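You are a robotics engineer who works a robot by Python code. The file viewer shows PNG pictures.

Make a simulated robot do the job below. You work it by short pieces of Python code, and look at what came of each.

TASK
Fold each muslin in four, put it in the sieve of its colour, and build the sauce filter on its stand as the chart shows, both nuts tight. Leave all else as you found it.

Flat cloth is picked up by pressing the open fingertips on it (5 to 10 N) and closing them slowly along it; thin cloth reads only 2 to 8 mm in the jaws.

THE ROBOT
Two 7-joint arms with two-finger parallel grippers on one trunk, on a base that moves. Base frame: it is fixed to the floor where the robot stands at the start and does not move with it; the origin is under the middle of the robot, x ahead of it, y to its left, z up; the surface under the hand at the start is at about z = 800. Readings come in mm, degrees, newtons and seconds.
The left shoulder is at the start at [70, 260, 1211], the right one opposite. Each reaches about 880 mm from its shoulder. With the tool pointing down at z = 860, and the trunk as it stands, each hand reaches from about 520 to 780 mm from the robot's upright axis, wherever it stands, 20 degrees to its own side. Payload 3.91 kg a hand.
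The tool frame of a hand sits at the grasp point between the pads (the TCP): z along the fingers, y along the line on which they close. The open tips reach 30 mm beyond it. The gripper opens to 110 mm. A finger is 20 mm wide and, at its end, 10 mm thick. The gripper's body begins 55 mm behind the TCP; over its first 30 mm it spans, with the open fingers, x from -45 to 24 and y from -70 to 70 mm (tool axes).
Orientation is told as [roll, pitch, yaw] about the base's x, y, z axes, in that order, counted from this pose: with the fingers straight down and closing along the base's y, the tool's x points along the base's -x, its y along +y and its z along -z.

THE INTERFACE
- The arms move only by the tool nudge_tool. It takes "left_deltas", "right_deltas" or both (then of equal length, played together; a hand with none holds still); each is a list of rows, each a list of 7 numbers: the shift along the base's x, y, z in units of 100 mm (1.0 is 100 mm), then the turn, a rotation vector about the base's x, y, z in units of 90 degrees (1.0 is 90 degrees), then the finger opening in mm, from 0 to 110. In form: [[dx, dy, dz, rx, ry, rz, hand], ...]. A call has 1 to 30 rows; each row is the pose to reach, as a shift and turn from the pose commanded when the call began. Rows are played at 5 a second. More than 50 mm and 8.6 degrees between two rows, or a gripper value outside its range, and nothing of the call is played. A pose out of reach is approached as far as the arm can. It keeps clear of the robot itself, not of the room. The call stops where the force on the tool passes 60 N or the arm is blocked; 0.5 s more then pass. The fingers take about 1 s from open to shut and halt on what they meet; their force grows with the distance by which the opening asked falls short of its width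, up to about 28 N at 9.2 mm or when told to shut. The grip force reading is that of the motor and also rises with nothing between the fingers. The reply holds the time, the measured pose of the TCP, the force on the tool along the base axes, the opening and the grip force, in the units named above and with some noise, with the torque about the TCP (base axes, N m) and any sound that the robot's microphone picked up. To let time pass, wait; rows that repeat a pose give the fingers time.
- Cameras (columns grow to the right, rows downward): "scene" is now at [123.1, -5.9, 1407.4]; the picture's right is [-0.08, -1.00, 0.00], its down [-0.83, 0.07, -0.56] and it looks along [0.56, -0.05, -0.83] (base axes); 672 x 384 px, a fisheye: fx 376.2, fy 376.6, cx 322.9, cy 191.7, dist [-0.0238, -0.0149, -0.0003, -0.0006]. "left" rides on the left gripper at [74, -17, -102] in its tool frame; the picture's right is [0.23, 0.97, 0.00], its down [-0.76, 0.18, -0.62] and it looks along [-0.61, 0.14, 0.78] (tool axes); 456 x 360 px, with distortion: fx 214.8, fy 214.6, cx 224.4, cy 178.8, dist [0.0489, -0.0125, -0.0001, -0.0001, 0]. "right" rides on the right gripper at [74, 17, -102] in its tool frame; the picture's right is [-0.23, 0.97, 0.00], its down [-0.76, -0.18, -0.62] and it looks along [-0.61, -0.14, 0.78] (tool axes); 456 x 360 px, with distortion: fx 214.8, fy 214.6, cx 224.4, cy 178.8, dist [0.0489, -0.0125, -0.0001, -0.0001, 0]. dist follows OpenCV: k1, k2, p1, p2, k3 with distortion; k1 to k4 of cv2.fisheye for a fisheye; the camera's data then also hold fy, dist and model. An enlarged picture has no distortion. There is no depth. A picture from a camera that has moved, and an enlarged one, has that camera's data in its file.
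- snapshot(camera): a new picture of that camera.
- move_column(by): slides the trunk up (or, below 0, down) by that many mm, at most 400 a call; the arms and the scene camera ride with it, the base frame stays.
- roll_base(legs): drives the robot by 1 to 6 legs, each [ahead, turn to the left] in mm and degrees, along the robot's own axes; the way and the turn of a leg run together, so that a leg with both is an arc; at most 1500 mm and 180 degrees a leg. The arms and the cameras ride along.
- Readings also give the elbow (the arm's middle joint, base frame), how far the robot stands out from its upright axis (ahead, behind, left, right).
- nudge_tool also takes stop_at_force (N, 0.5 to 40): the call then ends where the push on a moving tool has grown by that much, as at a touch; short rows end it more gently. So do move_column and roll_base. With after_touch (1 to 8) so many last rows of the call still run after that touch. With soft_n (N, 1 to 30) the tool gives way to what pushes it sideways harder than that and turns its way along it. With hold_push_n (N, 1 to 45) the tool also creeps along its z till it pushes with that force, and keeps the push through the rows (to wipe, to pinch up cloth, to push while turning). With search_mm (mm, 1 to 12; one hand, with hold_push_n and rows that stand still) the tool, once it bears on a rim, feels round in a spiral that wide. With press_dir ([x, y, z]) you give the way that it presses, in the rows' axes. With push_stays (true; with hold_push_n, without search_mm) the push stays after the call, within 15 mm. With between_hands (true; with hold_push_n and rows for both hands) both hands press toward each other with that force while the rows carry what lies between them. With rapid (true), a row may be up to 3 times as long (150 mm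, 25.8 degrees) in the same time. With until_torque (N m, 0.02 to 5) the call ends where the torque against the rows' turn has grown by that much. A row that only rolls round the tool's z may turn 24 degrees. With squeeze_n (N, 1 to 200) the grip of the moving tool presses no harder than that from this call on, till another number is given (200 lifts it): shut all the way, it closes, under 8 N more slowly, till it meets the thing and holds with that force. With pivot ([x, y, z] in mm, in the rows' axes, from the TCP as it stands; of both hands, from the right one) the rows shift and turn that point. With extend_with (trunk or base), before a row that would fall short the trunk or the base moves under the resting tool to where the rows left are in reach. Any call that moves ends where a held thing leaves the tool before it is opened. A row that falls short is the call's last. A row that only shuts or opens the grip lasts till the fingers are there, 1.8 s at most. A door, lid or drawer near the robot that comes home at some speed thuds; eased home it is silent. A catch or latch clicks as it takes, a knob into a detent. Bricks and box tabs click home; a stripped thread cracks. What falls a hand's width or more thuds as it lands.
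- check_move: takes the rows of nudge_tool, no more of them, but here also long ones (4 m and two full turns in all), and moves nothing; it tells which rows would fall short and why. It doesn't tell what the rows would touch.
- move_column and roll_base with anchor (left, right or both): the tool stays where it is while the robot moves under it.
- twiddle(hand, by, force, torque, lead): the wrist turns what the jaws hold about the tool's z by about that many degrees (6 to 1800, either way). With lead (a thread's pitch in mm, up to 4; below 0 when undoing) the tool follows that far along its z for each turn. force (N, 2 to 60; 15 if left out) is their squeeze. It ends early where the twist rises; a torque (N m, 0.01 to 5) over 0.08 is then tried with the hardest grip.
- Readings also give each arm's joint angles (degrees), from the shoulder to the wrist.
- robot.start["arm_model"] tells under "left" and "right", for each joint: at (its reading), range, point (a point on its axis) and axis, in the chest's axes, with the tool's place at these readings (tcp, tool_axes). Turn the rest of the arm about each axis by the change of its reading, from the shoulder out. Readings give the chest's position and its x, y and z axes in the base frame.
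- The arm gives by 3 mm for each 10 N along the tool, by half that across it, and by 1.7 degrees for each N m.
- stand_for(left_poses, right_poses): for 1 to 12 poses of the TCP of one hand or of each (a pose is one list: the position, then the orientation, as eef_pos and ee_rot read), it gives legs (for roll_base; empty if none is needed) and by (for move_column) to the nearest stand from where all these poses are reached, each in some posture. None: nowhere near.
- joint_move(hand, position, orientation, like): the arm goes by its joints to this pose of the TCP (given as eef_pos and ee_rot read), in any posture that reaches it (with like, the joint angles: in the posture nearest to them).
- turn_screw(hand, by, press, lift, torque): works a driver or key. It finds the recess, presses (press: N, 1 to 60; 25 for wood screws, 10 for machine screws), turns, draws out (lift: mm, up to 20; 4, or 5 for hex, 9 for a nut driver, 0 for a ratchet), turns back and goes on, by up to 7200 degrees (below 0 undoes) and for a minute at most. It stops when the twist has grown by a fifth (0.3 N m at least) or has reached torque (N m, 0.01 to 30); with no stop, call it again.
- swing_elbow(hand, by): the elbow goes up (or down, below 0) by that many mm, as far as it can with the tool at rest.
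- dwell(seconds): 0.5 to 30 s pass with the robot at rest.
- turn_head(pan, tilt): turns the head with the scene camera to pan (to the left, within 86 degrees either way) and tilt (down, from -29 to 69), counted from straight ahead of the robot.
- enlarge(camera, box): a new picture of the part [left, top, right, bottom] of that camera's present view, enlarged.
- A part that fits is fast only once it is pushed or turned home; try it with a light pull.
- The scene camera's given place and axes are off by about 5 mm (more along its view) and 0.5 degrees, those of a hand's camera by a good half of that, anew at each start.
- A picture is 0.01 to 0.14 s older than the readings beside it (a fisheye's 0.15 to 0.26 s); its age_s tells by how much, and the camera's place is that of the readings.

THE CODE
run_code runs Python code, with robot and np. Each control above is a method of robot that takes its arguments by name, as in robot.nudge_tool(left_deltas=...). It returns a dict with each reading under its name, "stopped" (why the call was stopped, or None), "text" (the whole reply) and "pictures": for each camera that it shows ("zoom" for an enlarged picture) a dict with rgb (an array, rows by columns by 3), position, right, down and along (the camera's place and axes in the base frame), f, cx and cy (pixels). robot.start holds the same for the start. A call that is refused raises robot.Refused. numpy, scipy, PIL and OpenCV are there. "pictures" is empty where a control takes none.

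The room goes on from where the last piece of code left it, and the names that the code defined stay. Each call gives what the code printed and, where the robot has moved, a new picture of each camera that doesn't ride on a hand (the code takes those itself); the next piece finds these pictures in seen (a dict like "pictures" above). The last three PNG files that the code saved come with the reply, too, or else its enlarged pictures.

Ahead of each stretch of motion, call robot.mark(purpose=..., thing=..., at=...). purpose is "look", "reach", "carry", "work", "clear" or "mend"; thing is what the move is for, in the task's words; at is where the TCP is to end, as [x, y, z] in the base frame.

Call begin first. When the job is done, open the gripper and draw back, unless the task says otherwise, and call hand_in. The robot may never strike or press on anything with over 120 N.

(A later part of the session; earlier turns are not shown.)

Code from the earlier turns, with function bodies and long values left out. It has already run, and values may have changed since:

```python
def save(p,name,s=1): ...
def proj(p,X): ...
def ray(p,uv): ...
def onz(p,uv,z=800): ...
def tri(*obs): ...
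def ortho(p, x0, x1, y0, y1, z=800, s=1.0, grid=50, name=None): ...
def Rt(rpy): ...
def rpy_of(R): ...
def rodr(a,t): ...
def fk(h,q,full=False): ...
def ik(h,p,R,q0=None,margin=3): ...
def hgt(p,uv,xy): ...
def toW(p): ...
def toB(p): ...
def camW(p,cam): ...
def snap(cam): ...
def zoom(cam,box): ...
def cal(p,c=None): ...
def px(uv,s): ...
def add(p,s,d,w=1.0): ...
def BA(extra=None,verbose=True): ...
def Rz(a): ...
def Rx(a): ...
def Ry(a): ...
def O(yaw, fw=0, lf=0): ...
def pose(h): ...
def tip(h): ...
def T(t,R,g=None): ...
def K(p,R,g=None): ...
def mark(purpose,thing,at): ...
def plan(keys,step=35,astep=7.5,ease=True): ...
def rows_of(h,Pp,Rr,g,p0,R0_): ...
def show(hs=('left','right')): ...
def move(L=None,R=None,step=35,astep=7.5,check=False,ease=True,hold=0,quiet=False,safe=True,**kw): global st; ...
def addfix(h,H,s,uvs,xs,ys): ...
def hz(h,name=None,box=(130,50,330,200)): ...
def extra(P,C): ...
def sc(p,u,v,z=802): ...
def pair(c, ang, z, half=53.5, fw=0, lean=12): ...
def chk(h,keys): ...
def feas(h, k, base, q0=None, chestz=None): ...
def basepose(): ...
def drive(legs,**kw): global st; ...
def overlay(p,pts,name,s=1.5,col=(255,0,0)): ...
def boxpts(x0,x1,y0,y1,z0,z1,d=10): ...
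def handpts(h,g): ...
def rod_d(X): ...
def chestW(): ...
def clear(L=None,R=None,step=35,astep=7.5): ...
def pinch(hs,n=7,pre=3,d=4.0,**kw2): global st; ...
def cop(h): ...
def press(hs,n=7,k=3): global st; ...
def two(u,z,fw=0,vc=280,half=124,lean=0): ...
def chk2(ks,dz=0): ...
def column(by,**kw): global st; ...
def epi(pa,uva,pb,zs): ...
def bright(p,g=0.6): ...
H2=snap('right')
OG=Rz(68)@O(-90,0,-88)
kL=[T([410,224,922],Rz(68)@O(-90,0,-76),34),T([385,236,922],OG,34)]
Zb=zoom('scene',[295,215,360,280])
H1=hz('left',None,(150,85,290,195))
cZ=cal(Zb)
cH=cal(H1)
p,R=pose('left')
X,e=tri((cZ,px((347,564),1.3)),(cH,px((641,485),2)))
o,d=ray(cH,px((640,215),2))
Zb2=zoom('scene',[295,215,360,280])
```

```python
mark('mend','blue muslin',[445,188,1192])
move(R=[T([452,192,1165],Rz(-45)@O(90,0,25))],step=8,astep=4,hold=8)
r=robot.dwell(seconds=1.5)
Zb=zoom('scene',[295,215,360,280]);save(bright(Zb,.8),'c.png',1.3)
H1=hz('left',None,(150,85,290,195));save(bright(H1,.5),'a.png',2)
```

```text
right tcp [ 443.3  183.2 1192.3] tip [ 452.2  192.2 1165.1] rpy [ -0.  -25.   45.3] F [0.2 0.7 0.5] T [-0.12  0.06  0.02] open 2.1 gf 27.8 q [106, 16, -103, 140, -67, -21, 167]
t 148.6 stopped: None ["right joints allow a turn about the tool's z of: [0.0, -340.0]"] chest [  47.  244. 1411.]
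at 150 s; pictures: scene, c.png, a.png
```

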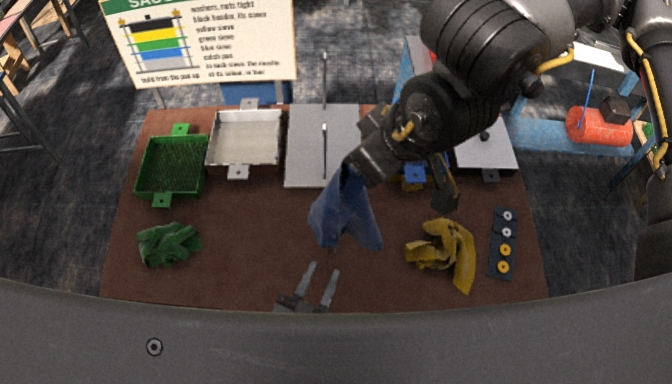

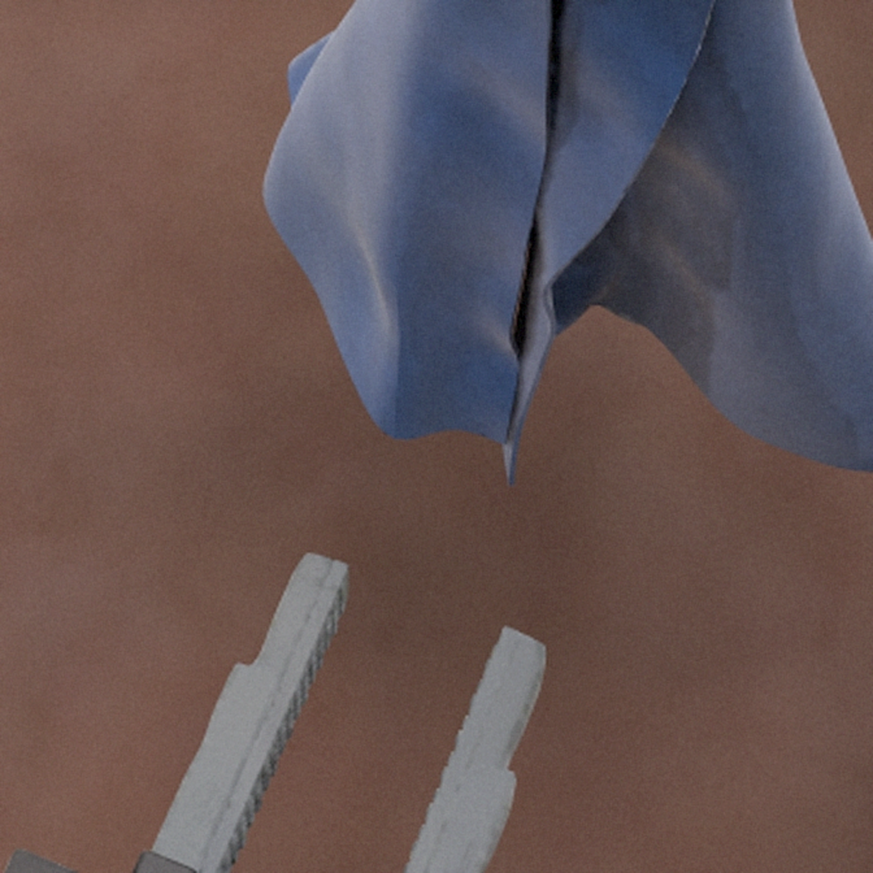

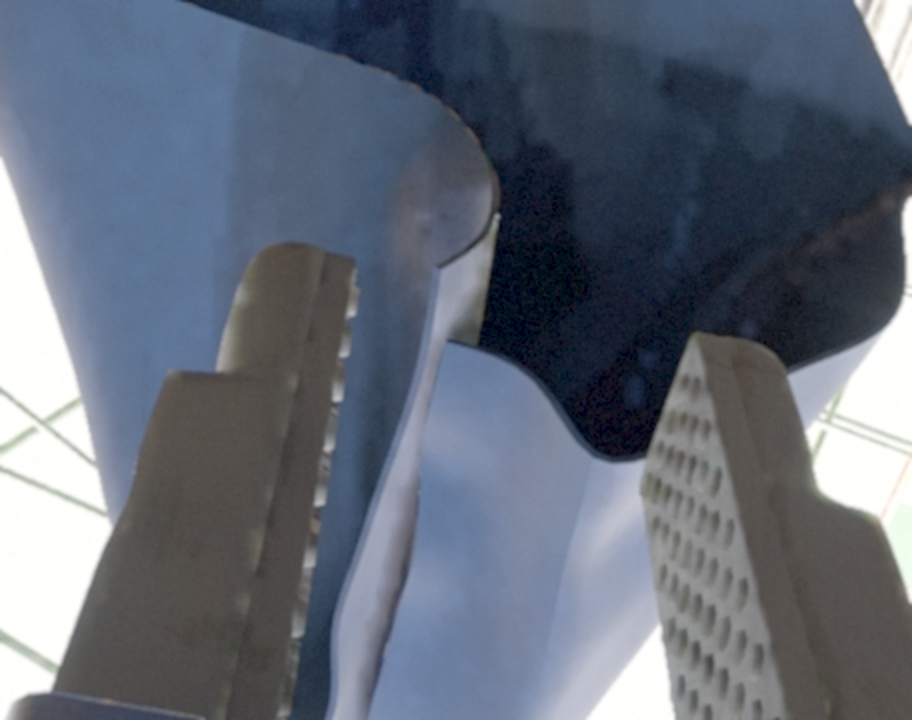

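```python
cZ=cal(Zb);cH=cal(H1)
A1c,e=tri((cZ,px((512,486),1.3)),(cH,px((438,267),2)));print(A1c,e)
B2c,e=tri((cZ,px((506,444),1.3)),(cH,px((447,341),2)));print(B2c,e)
OG=Rz(76)@O(-90,0,-89);zt=OG[:,2]
tgt=np.array([A1c[0],A1c[1],B2c[2]-14.3])+20*zt*[1,1,0];print(tgt)
mark('mend','blue muslin',tgt-30*zt)
move(L=[T(tgt-30*zt,OG,30),T(tgt,OG,30)],step=9)
Zb=zoom('scene',[295,215,360,280]);save(bright(Zb,.8),'c.png',1.3)
H1=hz('left',None,(150,85,290,195));save(bright(H1,.5),'a.png',2)
```

```text
[411.9 216.7 926.2] [0.6, 0.6]
[417.1 218.4 938.1] [0.7, 0.7]
[431.30295891 211.86229901 923.8       ]
left tcp [402.4 219.4 924.8] tip [431.5 212.1 924.2] rpy [ -1.7 -88.9 -12.5] F [-0.   0.1 -0.4] T [-0.01 -0.03 -0.02] open 31.3 gf 0.0 q [-3, 3, -78, 78, 65, 8, 13]
t 152.1 stopped: None ["left joints allow a turn about the tool's z of: [190.0, -180.0]"] chest [  47.  244. 1412.]
at 152 s; pictures: scene, c.png, a.png
```

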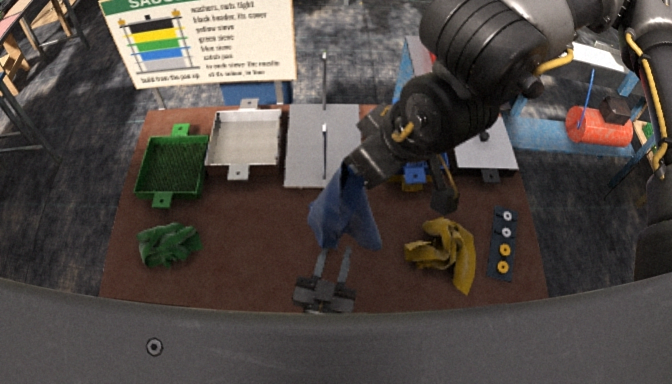

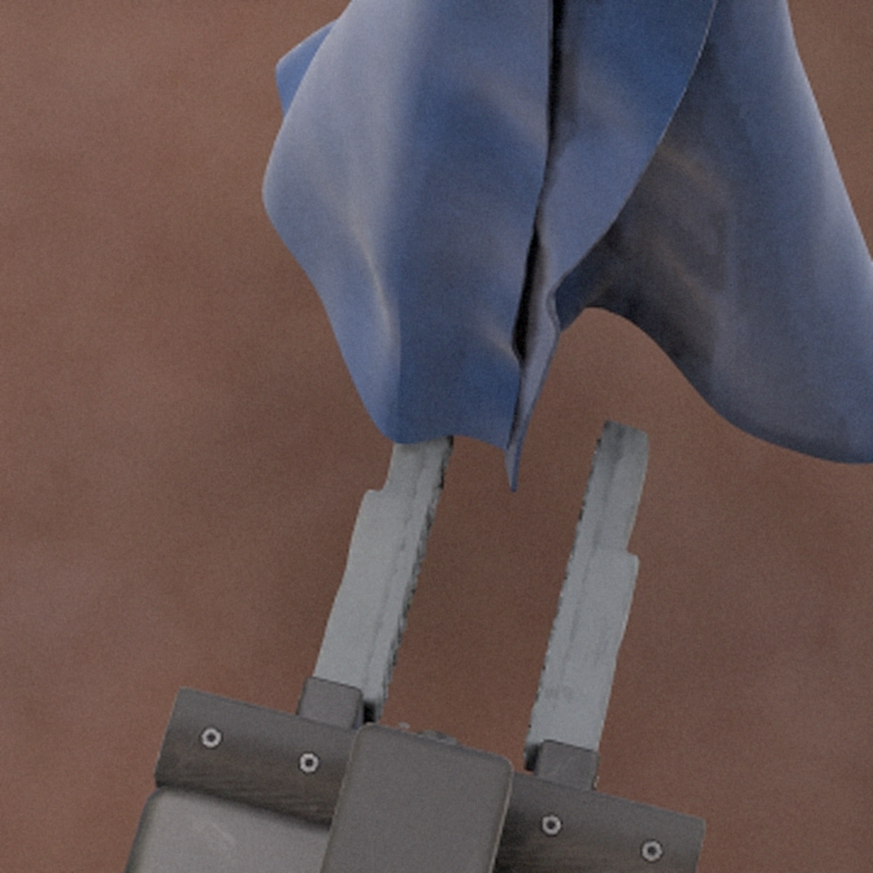

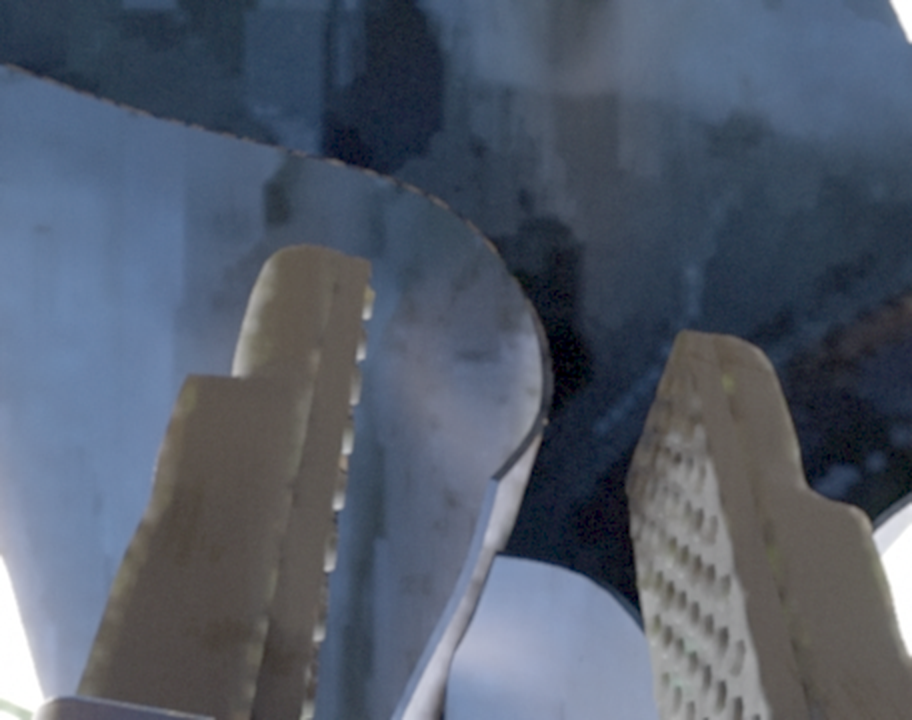

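```python
mark('mend','blue muslin',[410,415,1120])
move(L=[K(*pose('left'),0)])
kL=[T([410,290,945],Rz(50)@O(-90,0,-70)),T([410,370,1010],Rz(15)@O(-90,0,-35)),T([410,413,1090],O(-90))]
kR=[T([445,185,1165],Rz(-30)@O(90,0,20)),T([425,165,1140],Rz(-10)@O(90,0,8)),T([410,153,1090],O(90))]
def sep(kL,kR,step=18,astep=6):
    out,N=plan({'left':kL,'right':kR},step,astep)
    print([round(float(np.linalg.norm((out['left'][0][i]+30*out['left'][1][i].as_matrix()[:,2])-(out['right'][0][i]+30*out['right'][1][i].as_matrix()[:,2])))) for i in range(N)])
sep(kL,kR,20,7.5)
move(L=kL,R=kR,step=20,hold=3)
Zb=zoom('scene',[200,120,420,320]);save(Zb,'c.png',1.3)
H1=hz('left','a.png',(60,0,400,230));H2=hz('right','b.png',(60,0,400,230))
```

```text
left tcp [402.6 219.4 924.7] tip [431.7 212.1 924.1] rpy [ -2.  -88.9 -12.2] F [0. 0. 0.] T [0. 0. 0.] open 1.9 gf 27.7 q [-3, 3, -78, 78, 65, 8, 13]
t 152.6 stopped: None ["left joints allow a turn about the tool's z of: [190.0, -180.0]"] chest [  47.  244. 1412.]
[243, 244, 244, 245, 246, 247, 247, 246, 245, 244, 244, 243, 244, 245, 247, 251, 256, 260]
left tcp [ 409.9  411.1 1120.8] tip [ 410.2  410.8 1090.8] rpy [  0.5  -0.5 -90.1] F [  0.3 -12.3  -0.8] T [-0.21  0.03  0.02] open 1.9 gf 27.7 q [99, 23, -109, 136, -73, -6, 111]
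right tcp [ 409.6  158.1 1120.5] tip [ 409.7  158.7 1090.5] rpy [-0.2 -1.2 90. ] F [-0.1 12.4  1.3] T [ 0.42 -0.   -0.02] open 2.1 gf 27.9 q [100, 10, -109, 130, -69, -4, 118]
t 156.9 stopped: None ["left joints allow a turn about the tool's z of: [280.0, -60.0]", "right joints allow a turn about the tool's z of: [50.0, -290.0]"] chest [  47.  245. 1413.]
at 158 s; pictures: scene, c.png, a.png, b.png
```

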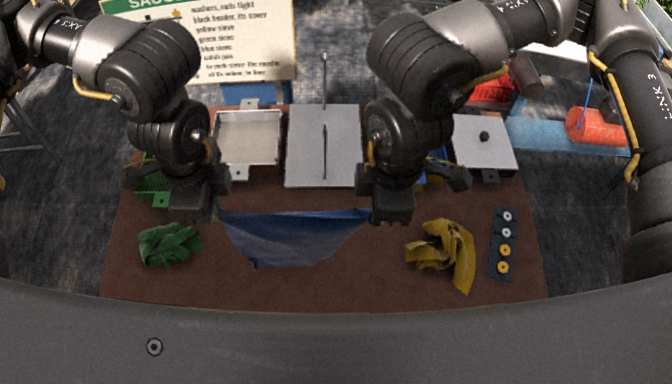

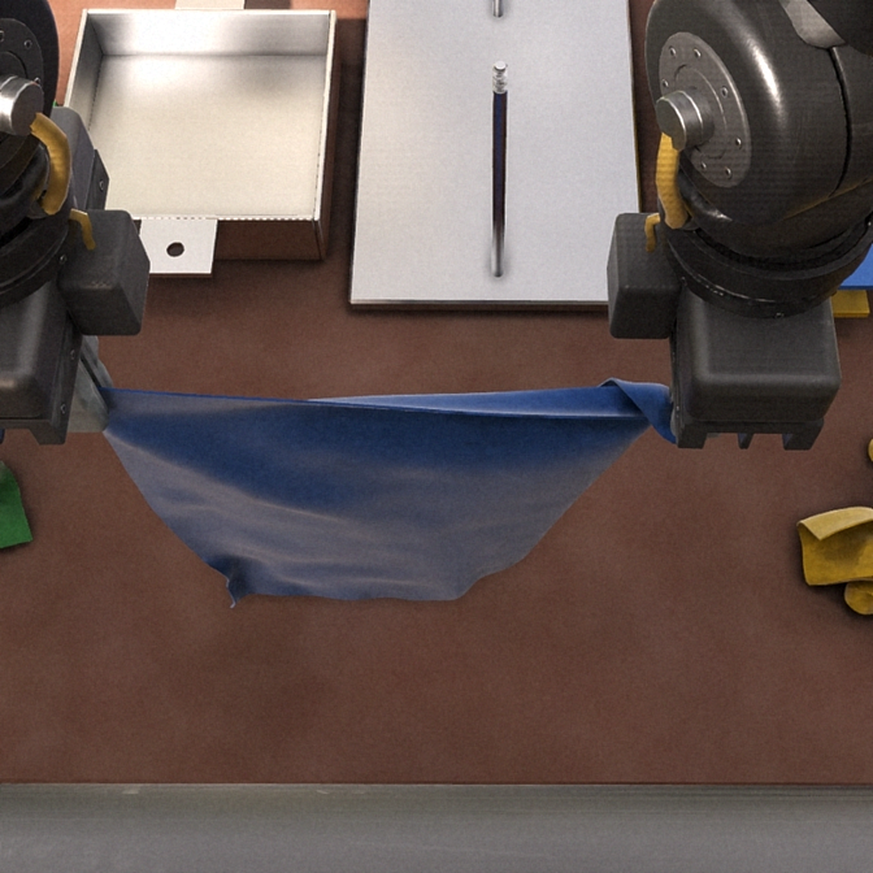

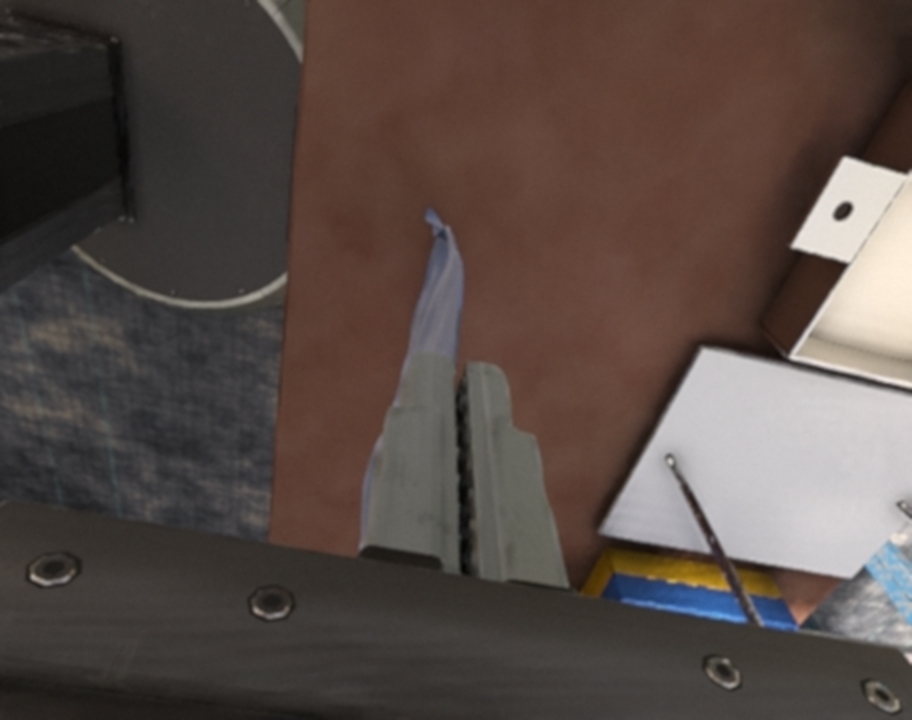

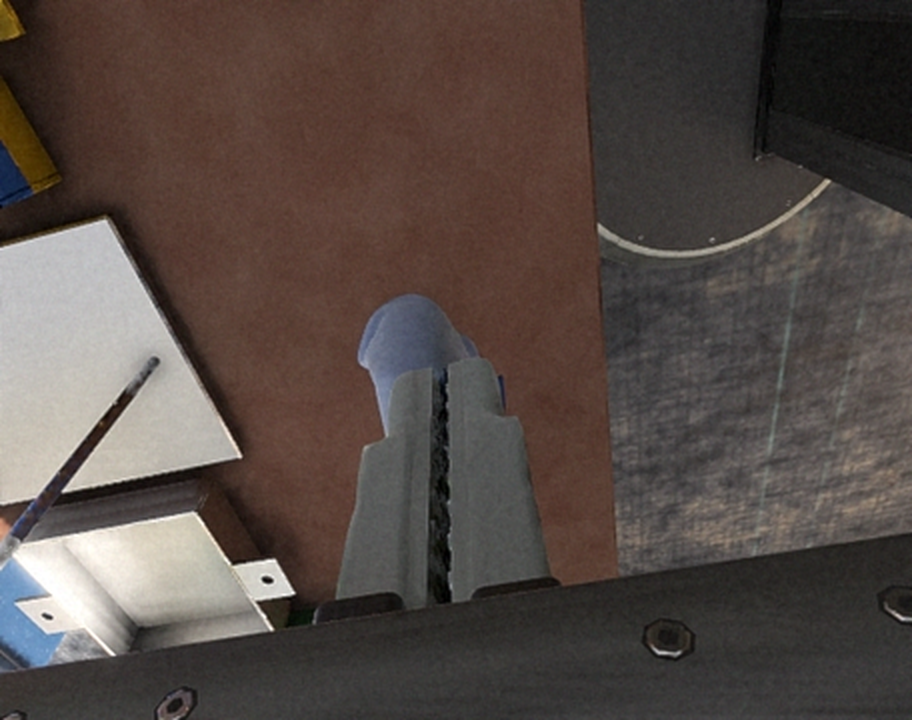

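```python
mark('mend','blue muslin',[410,405,1120])
move(L=[T([410,405,1090],O(-90))],R=[T([410,162,1090],O(90))],step=5,hold=3)
Zb=zoom('scene',[290,180,400,290]);save(bright(Zb,.7),'c.png',1.4)
H2=hz('right',None,(160,80,290,190));save(bright(H2,.7),'b.png',2)
H1=hz('left',None,(160,50,290,190));save(bright(H1,.7),'a.png',2)
```

```text
left tcp [ 410.7  406.9 1119.8] tip [ 410.7  407.2 1089.8] rpy [ -0.    0.5 -89.8] F [ 0.3 -6.4 -0.8] T [-0.12  0.03  0.02] open 1.9 gf 28.6 q [101, 21, -113, 135, -70, -6, 112]
right tcp [ 409.5  159.5 1119.3] tip [ 409.6  159.  1089.3] rpy [-0.1  1.  89.8] F [0.1 6.5 0.6] T [ 0.22  0.   -0.01] open 2.1 gf 27.7 q [100, 8, -110, 128, -70, -3, 118]
t 159.0 stopped: None ["left joints allow a turn about the tool's z of: [280.0, -60.0]", "right joints allow a turn about the tool's z of: [50.0, -290.0]"] chest [  47.  245. 1413.]
at 159 s; pictures: scene, c.png, b.png, a.png
```

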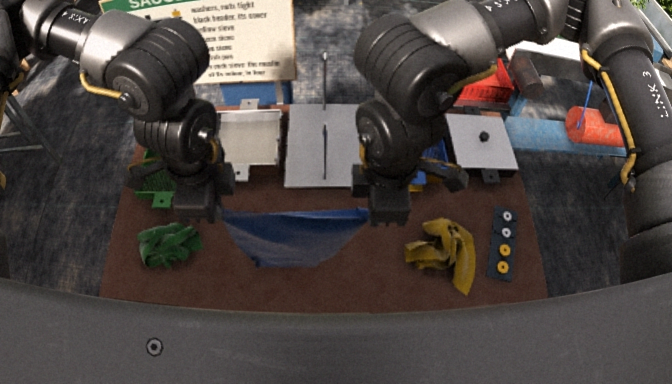

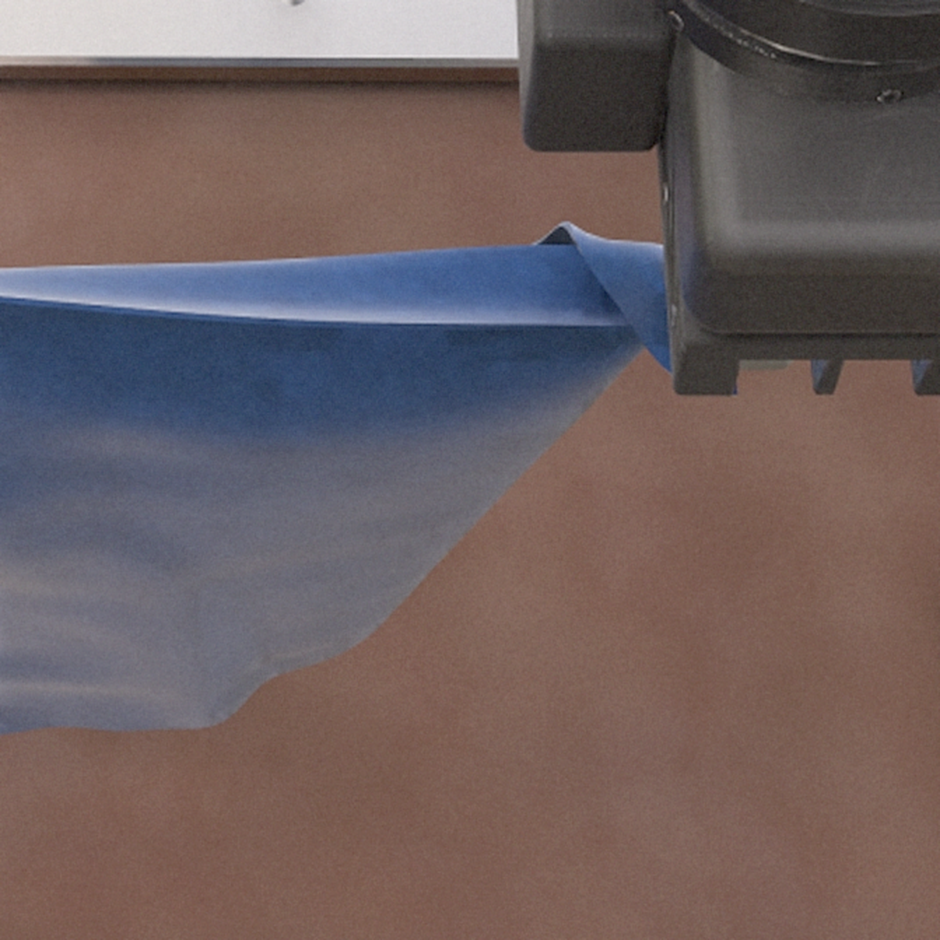

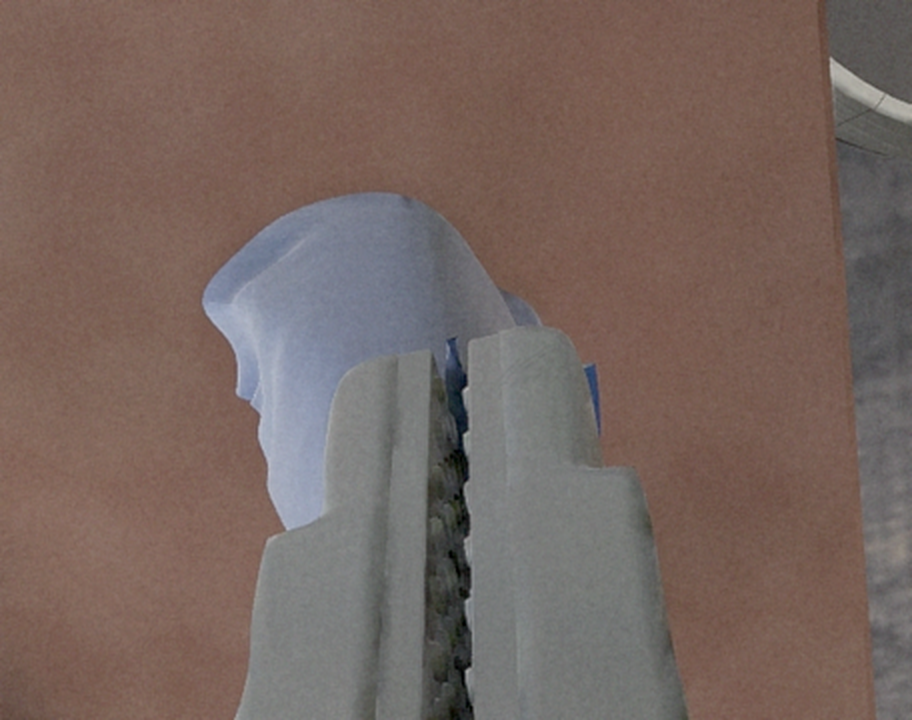

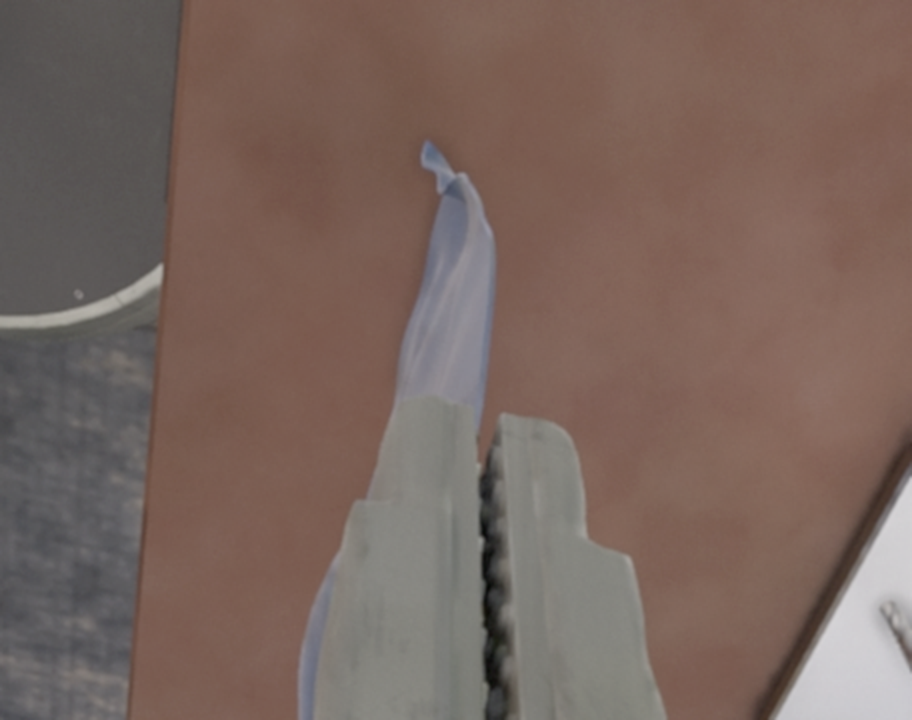

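```python
kL=[T([430,350,1140],O(-90)),T([455,310,1185],O(-90,0,-8)),T([460,300,1190],O(-90,0,-8))]
kR=[T([420,165,1030],O(90,0,25),0),T([420,200,980],Rz(-15)@O(90,0,55),36),T([370,185,930],Rz(-35)@O(90,0,85),36)]
sep(kL,kR,20,7.5)
move(L=kL,R=kR,step=20,check=True)
mark('mend','blue muslin',[353,160,933])
move(L=kL,R=kR,step=20,hold=5)
r=robot.dwell(seconds=2)
Zb=zoom('scene',[230,130,400,300]);save(bright(Zb,.8),'c.png',1.3)
H2=hz('right',None,(80,20,380,220));save(bright(H2,.6),'b.png',2)
H1=hz('left',None,(80,20,380,220));save(bright(H1,.7),'a.png',2)
```

```text
[241, 229, 220, 216, 215, 216, 219, 224, 232, 241, 251, 262, 276, 290, 298]
15 rows: every row is in reach
left tcp [ 458.9  303.8 1219.2] tip [ 458.8  299.6 1189.5] rpy [ -0.2  -8.  -90. ] F [ 0.4  0.  -0.3] T [-0.    0.04  0.02] open 1.9 gf 28.1 q [110, 15, -101, 122, -67, 11, 109]
right tcp [353.7 157.7 932.5] tip [370.8 182.2 929.7] rpy [ -0.9 -84.6  56. ] F [0.6 2.9 1.4] T [-0.19  0.12 -0.15] open 35.9 gf 0.0 q [16, 41, -99, 101, 41, 12, 27]
t 163.5 stopped: None ["left joints allow a turn about the tool's z of: [280.0, -60.0]", "right joints allow a turn about the tool's z of: [150.0, -210.0]"] chest [  47.  244. 1412.]
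at 167 s; pictures: scene, c.png, b.png, a.png
```

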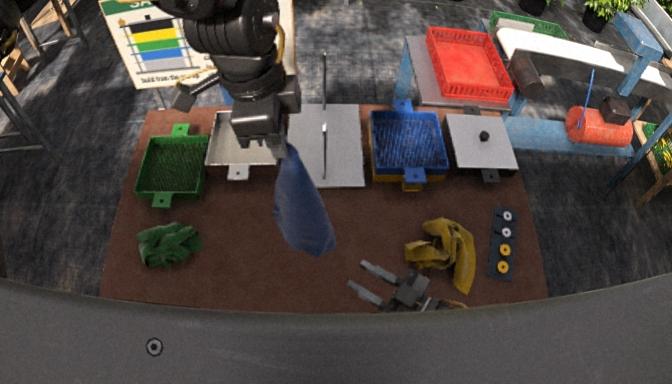

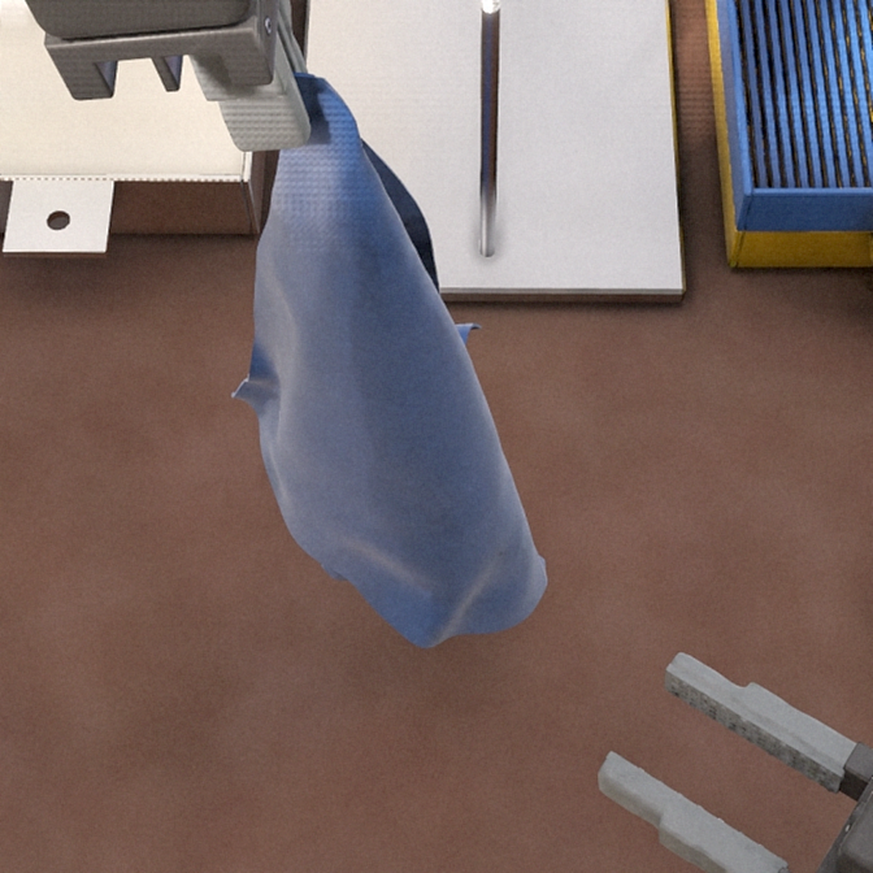

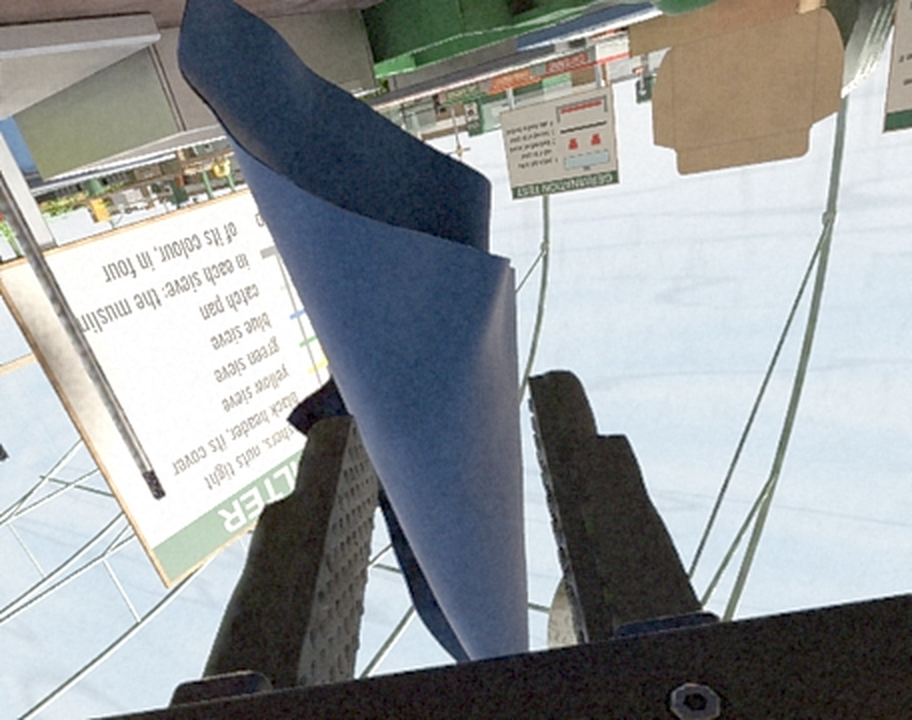

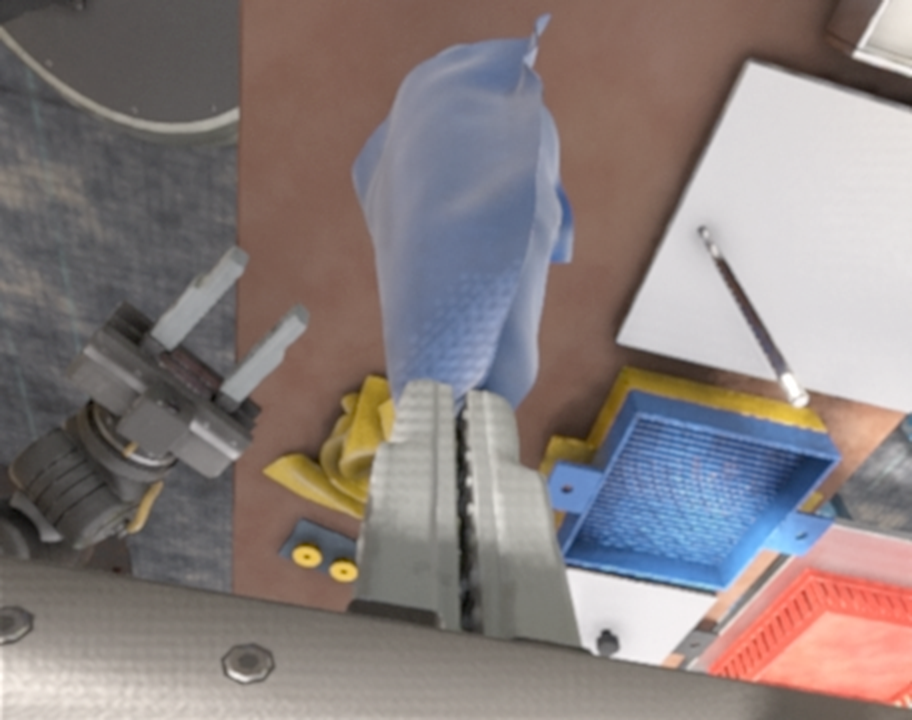

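```python
cZ=cal(Zb)
print('B1',tri((cZ,px((479,327),1.3)),(cal(H2),px((287,420),2)),(cal(H1),px((570,262),2))))
print('other',tri((cZ,px((233,396),1.3)),(cal(H1),px((546,15),2))))
print('near lobe',tri((cZ,px((430,647),1.3)),(cal(H2),px((510,260),2))))
save(bright(hz('right',None,(140,100,230,170)),.5),'b.png',2);save(bright(hz('left',None,(220,40,300,140)),.8),'a.png',2);save(bright(zoom('scene',[295,170,345,220]),.8),'c.png',1.3)
```

```text
B1 (array([522.9, 248.2, 968.8]), [7.2, 3.5, 7.0])
other (array([484.5, 342.4, 967.4]), [5.6, 5.6])
near lobe (array([402.6, 262. , 915.4]), [2.3, 2.3])
at 170 s; pictures: b.png, a.png, c.png
```

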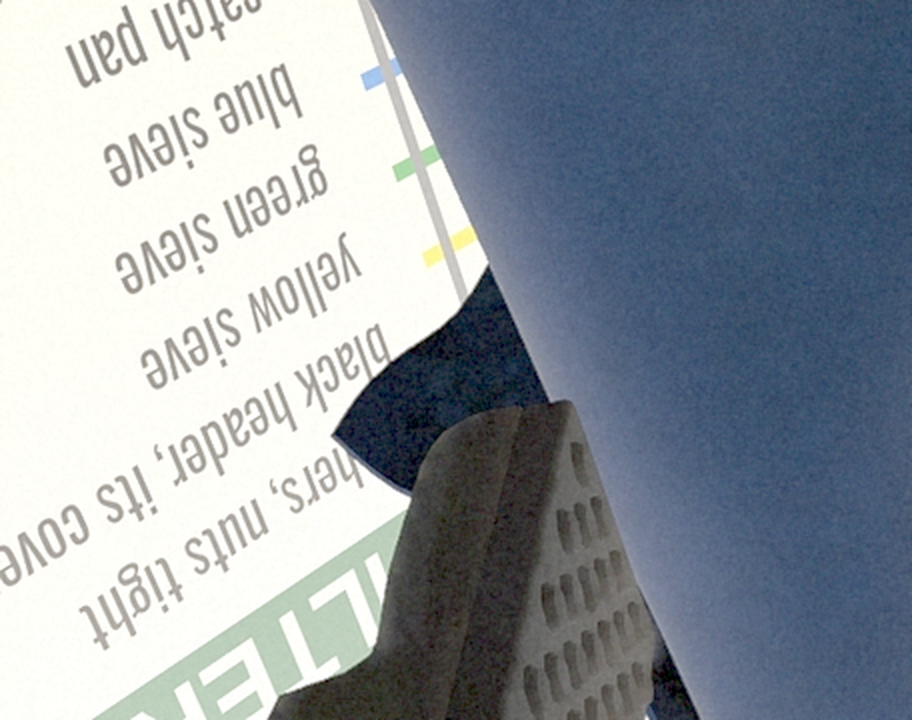

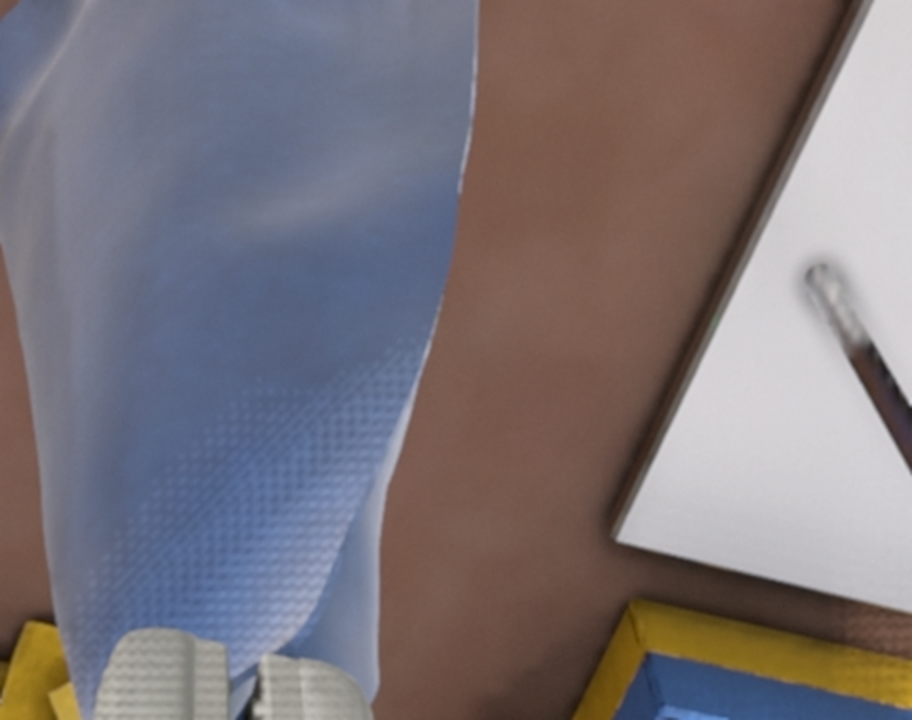

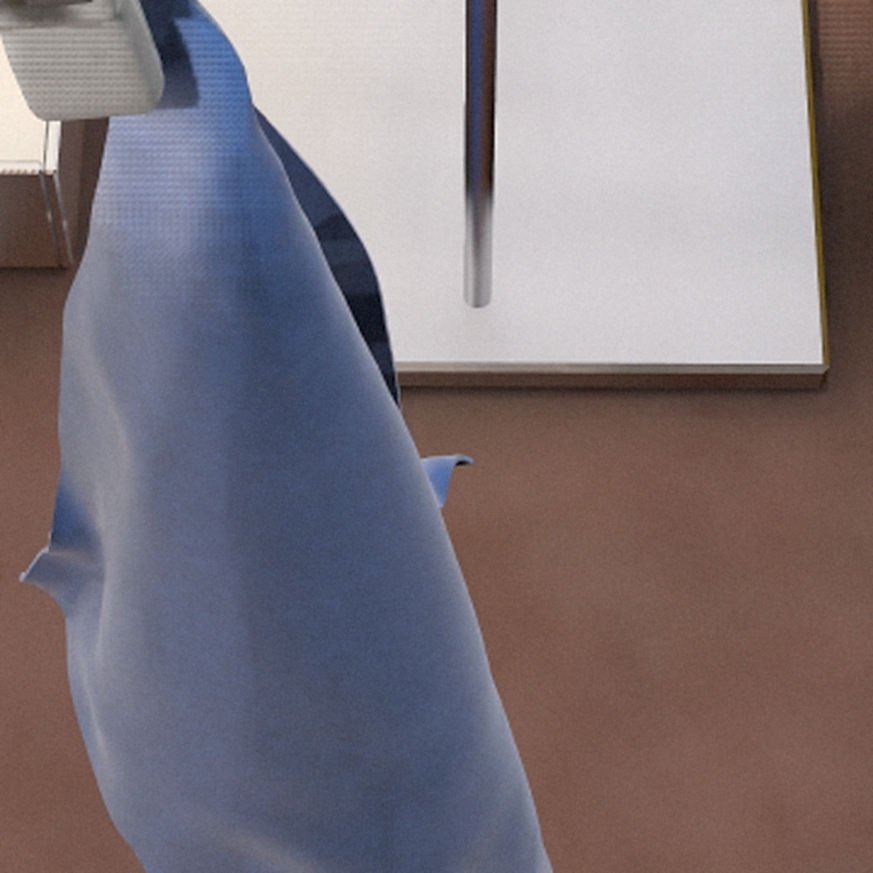

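```python
mark('mend','blue muslin',[470,300,1200])
move(L=[T([465,302,1188],Rz(-65)@O(-90,0,-4)),T([468,303,1170],Rz(-85)@O(-90,0,-2))],step=8,astep=5,hold=4)
r=robot.dwell(seconds=2)
Zb=zoom('scene',[250,170,370,290]);save(bright(Zb,.8),'c.png',1.3)
H2=hz('right',None,(130,40,330,200));save(bright(H2,.6),'b.png',2)
```

```text
left tcp [ 469.4  303.5 1199.8] tip [ 468.4  303.5 1169.8] rpy [  -0.2   -2.  -174.9] F [ 0.2 -0.  -0.1] T [0.01 0.03 0.05] open 1.9 gf 28.3 q [113, 8, -110, 116, -65, 16, 22]
t 174.4 stopped: None ["left joints allow a turn about the tool's z of: [200.0, -150.0]"] chest [  47.  244. 1413.]
at 177 s; pictures: scene, c.png, b.png
```

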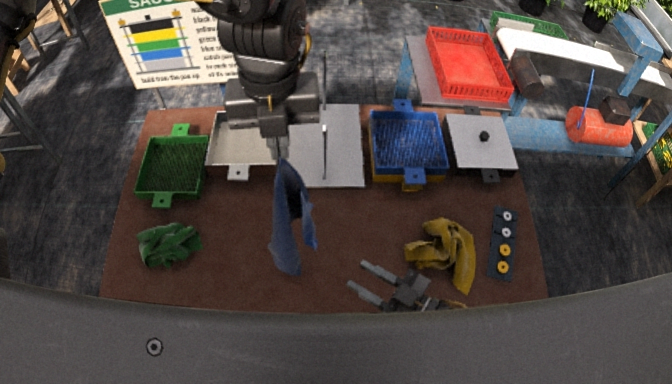

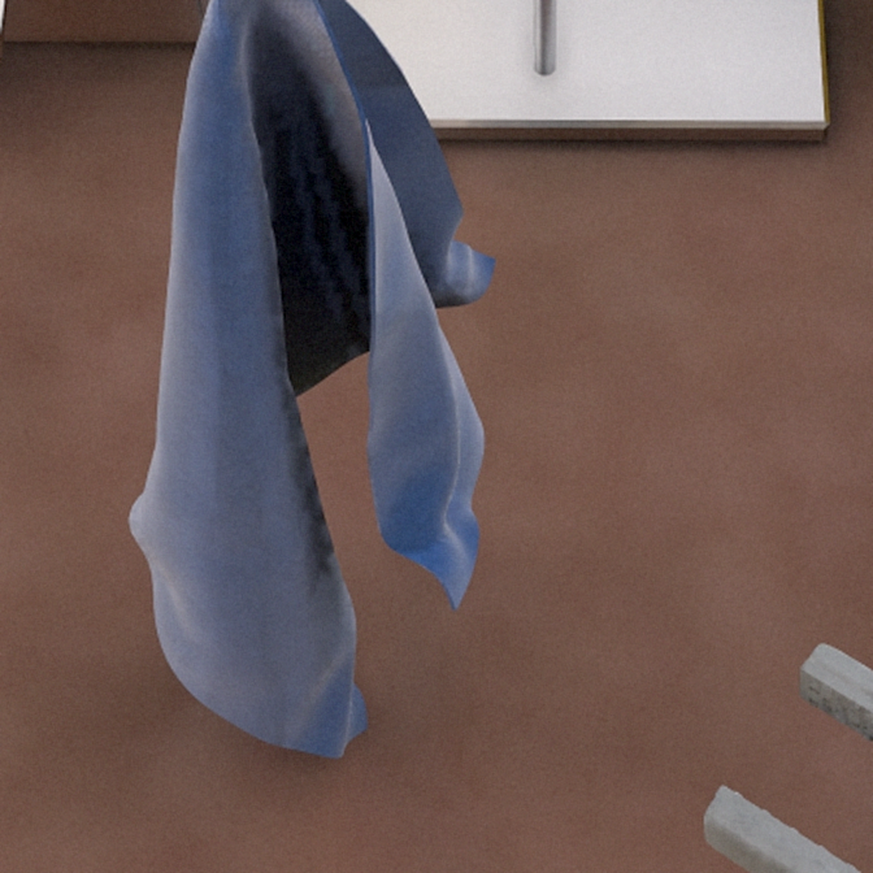

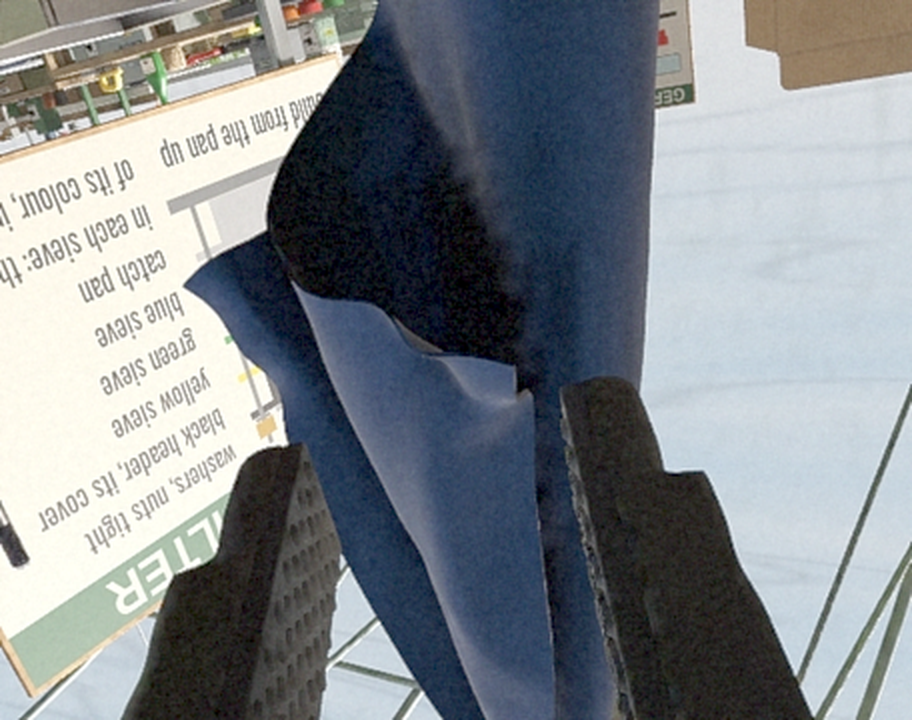

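```python
cZ=cal(Zb);cH=cal(H2)
Bc,e=tri((cZ,px((456,608),1.3)),(cH,px((515,365),2)));print(Bc,e)
print(tri((cZ,px((478,520),1.3)),(cH,px((410,335),2))),tri((cZ,px((484,450),1.3)),(cH,px((300,290),2))),tri((cZ,px((388,545),1.3)),(cH,px((530,393),2))))
az=20
OG=Rz(az-90)@O(90,0,80);zt=OG[:,2];tgt=Bc+[0,0,6]+20*zt;print(zt,tgt)
kR=[T(tgt-50*zt+[0,-10,0],Rz(az-84)@O(90,0,82),40),T(tgt-30*zt,OG,40)]
move(R=kR+[T(tgt,OG)],check=True)
```

```text
[405.  259.1 943.8] [3.9, 3.9]
(array([431.7, 254.7, 935.9]), [2.3, 2.3]) (array([459. , 252.5, 923. ]), [3.7, 3.7]) (array([415.9, 277.2, 959.2]), [3.1, 3.1])
[ 0.92541658  0.33682409 -0.17364818] [423.50833157 265.83648178 946.32703645]
7 rows: every row is in reach
at 178 s; pictures: scene
```

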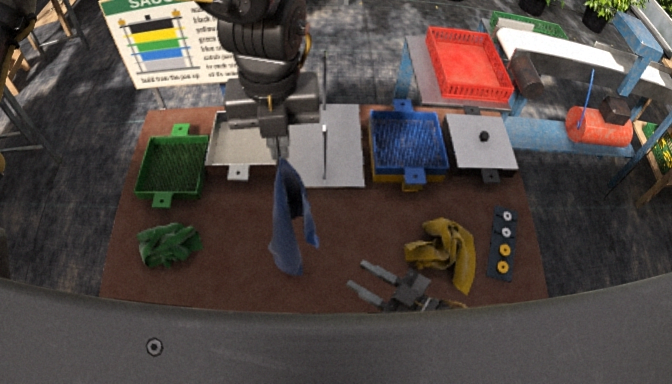

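```python
az=12
OG=Rz(az-90)@O(90,0,82);zt=OG[:,2];tgt=Bc+[0,-2,5]+20*zt
mark('mend','blue muslin',tgt-30*zt)
move(R=[T(tgt-50*zt+[0,-22,-4],Rz(az-78)@O(90,0,83),34),T(tgt-34*zt,OG,32)],step=15,hold=1)
Zb=zoom('scene',[280,215,350,285]);save(bright(Zb,.8),'c.png',1.3)
H2=hz('right',None,(160,80,300,190));save(bright(H2,.6),'b.png',2)
```

```text
right tcp [361.8 248.3 955.1] tip [390.8 254.5 950.9] rpy [  1.7 -82.   10.3] F [0.6 2.1 1.5] T [-0.07  0.2  -0.26] open 33.0 gf 0.1 q [-7, 8, -82, 95, 70, -1, 1]
t 180.0 stopped: None ["right joints allow a turn about the tool's z of: [180.0, -170.0]"] chest [  47.  244. 1412.]
at 180 s; pictures: scene, c.png, b.png
```

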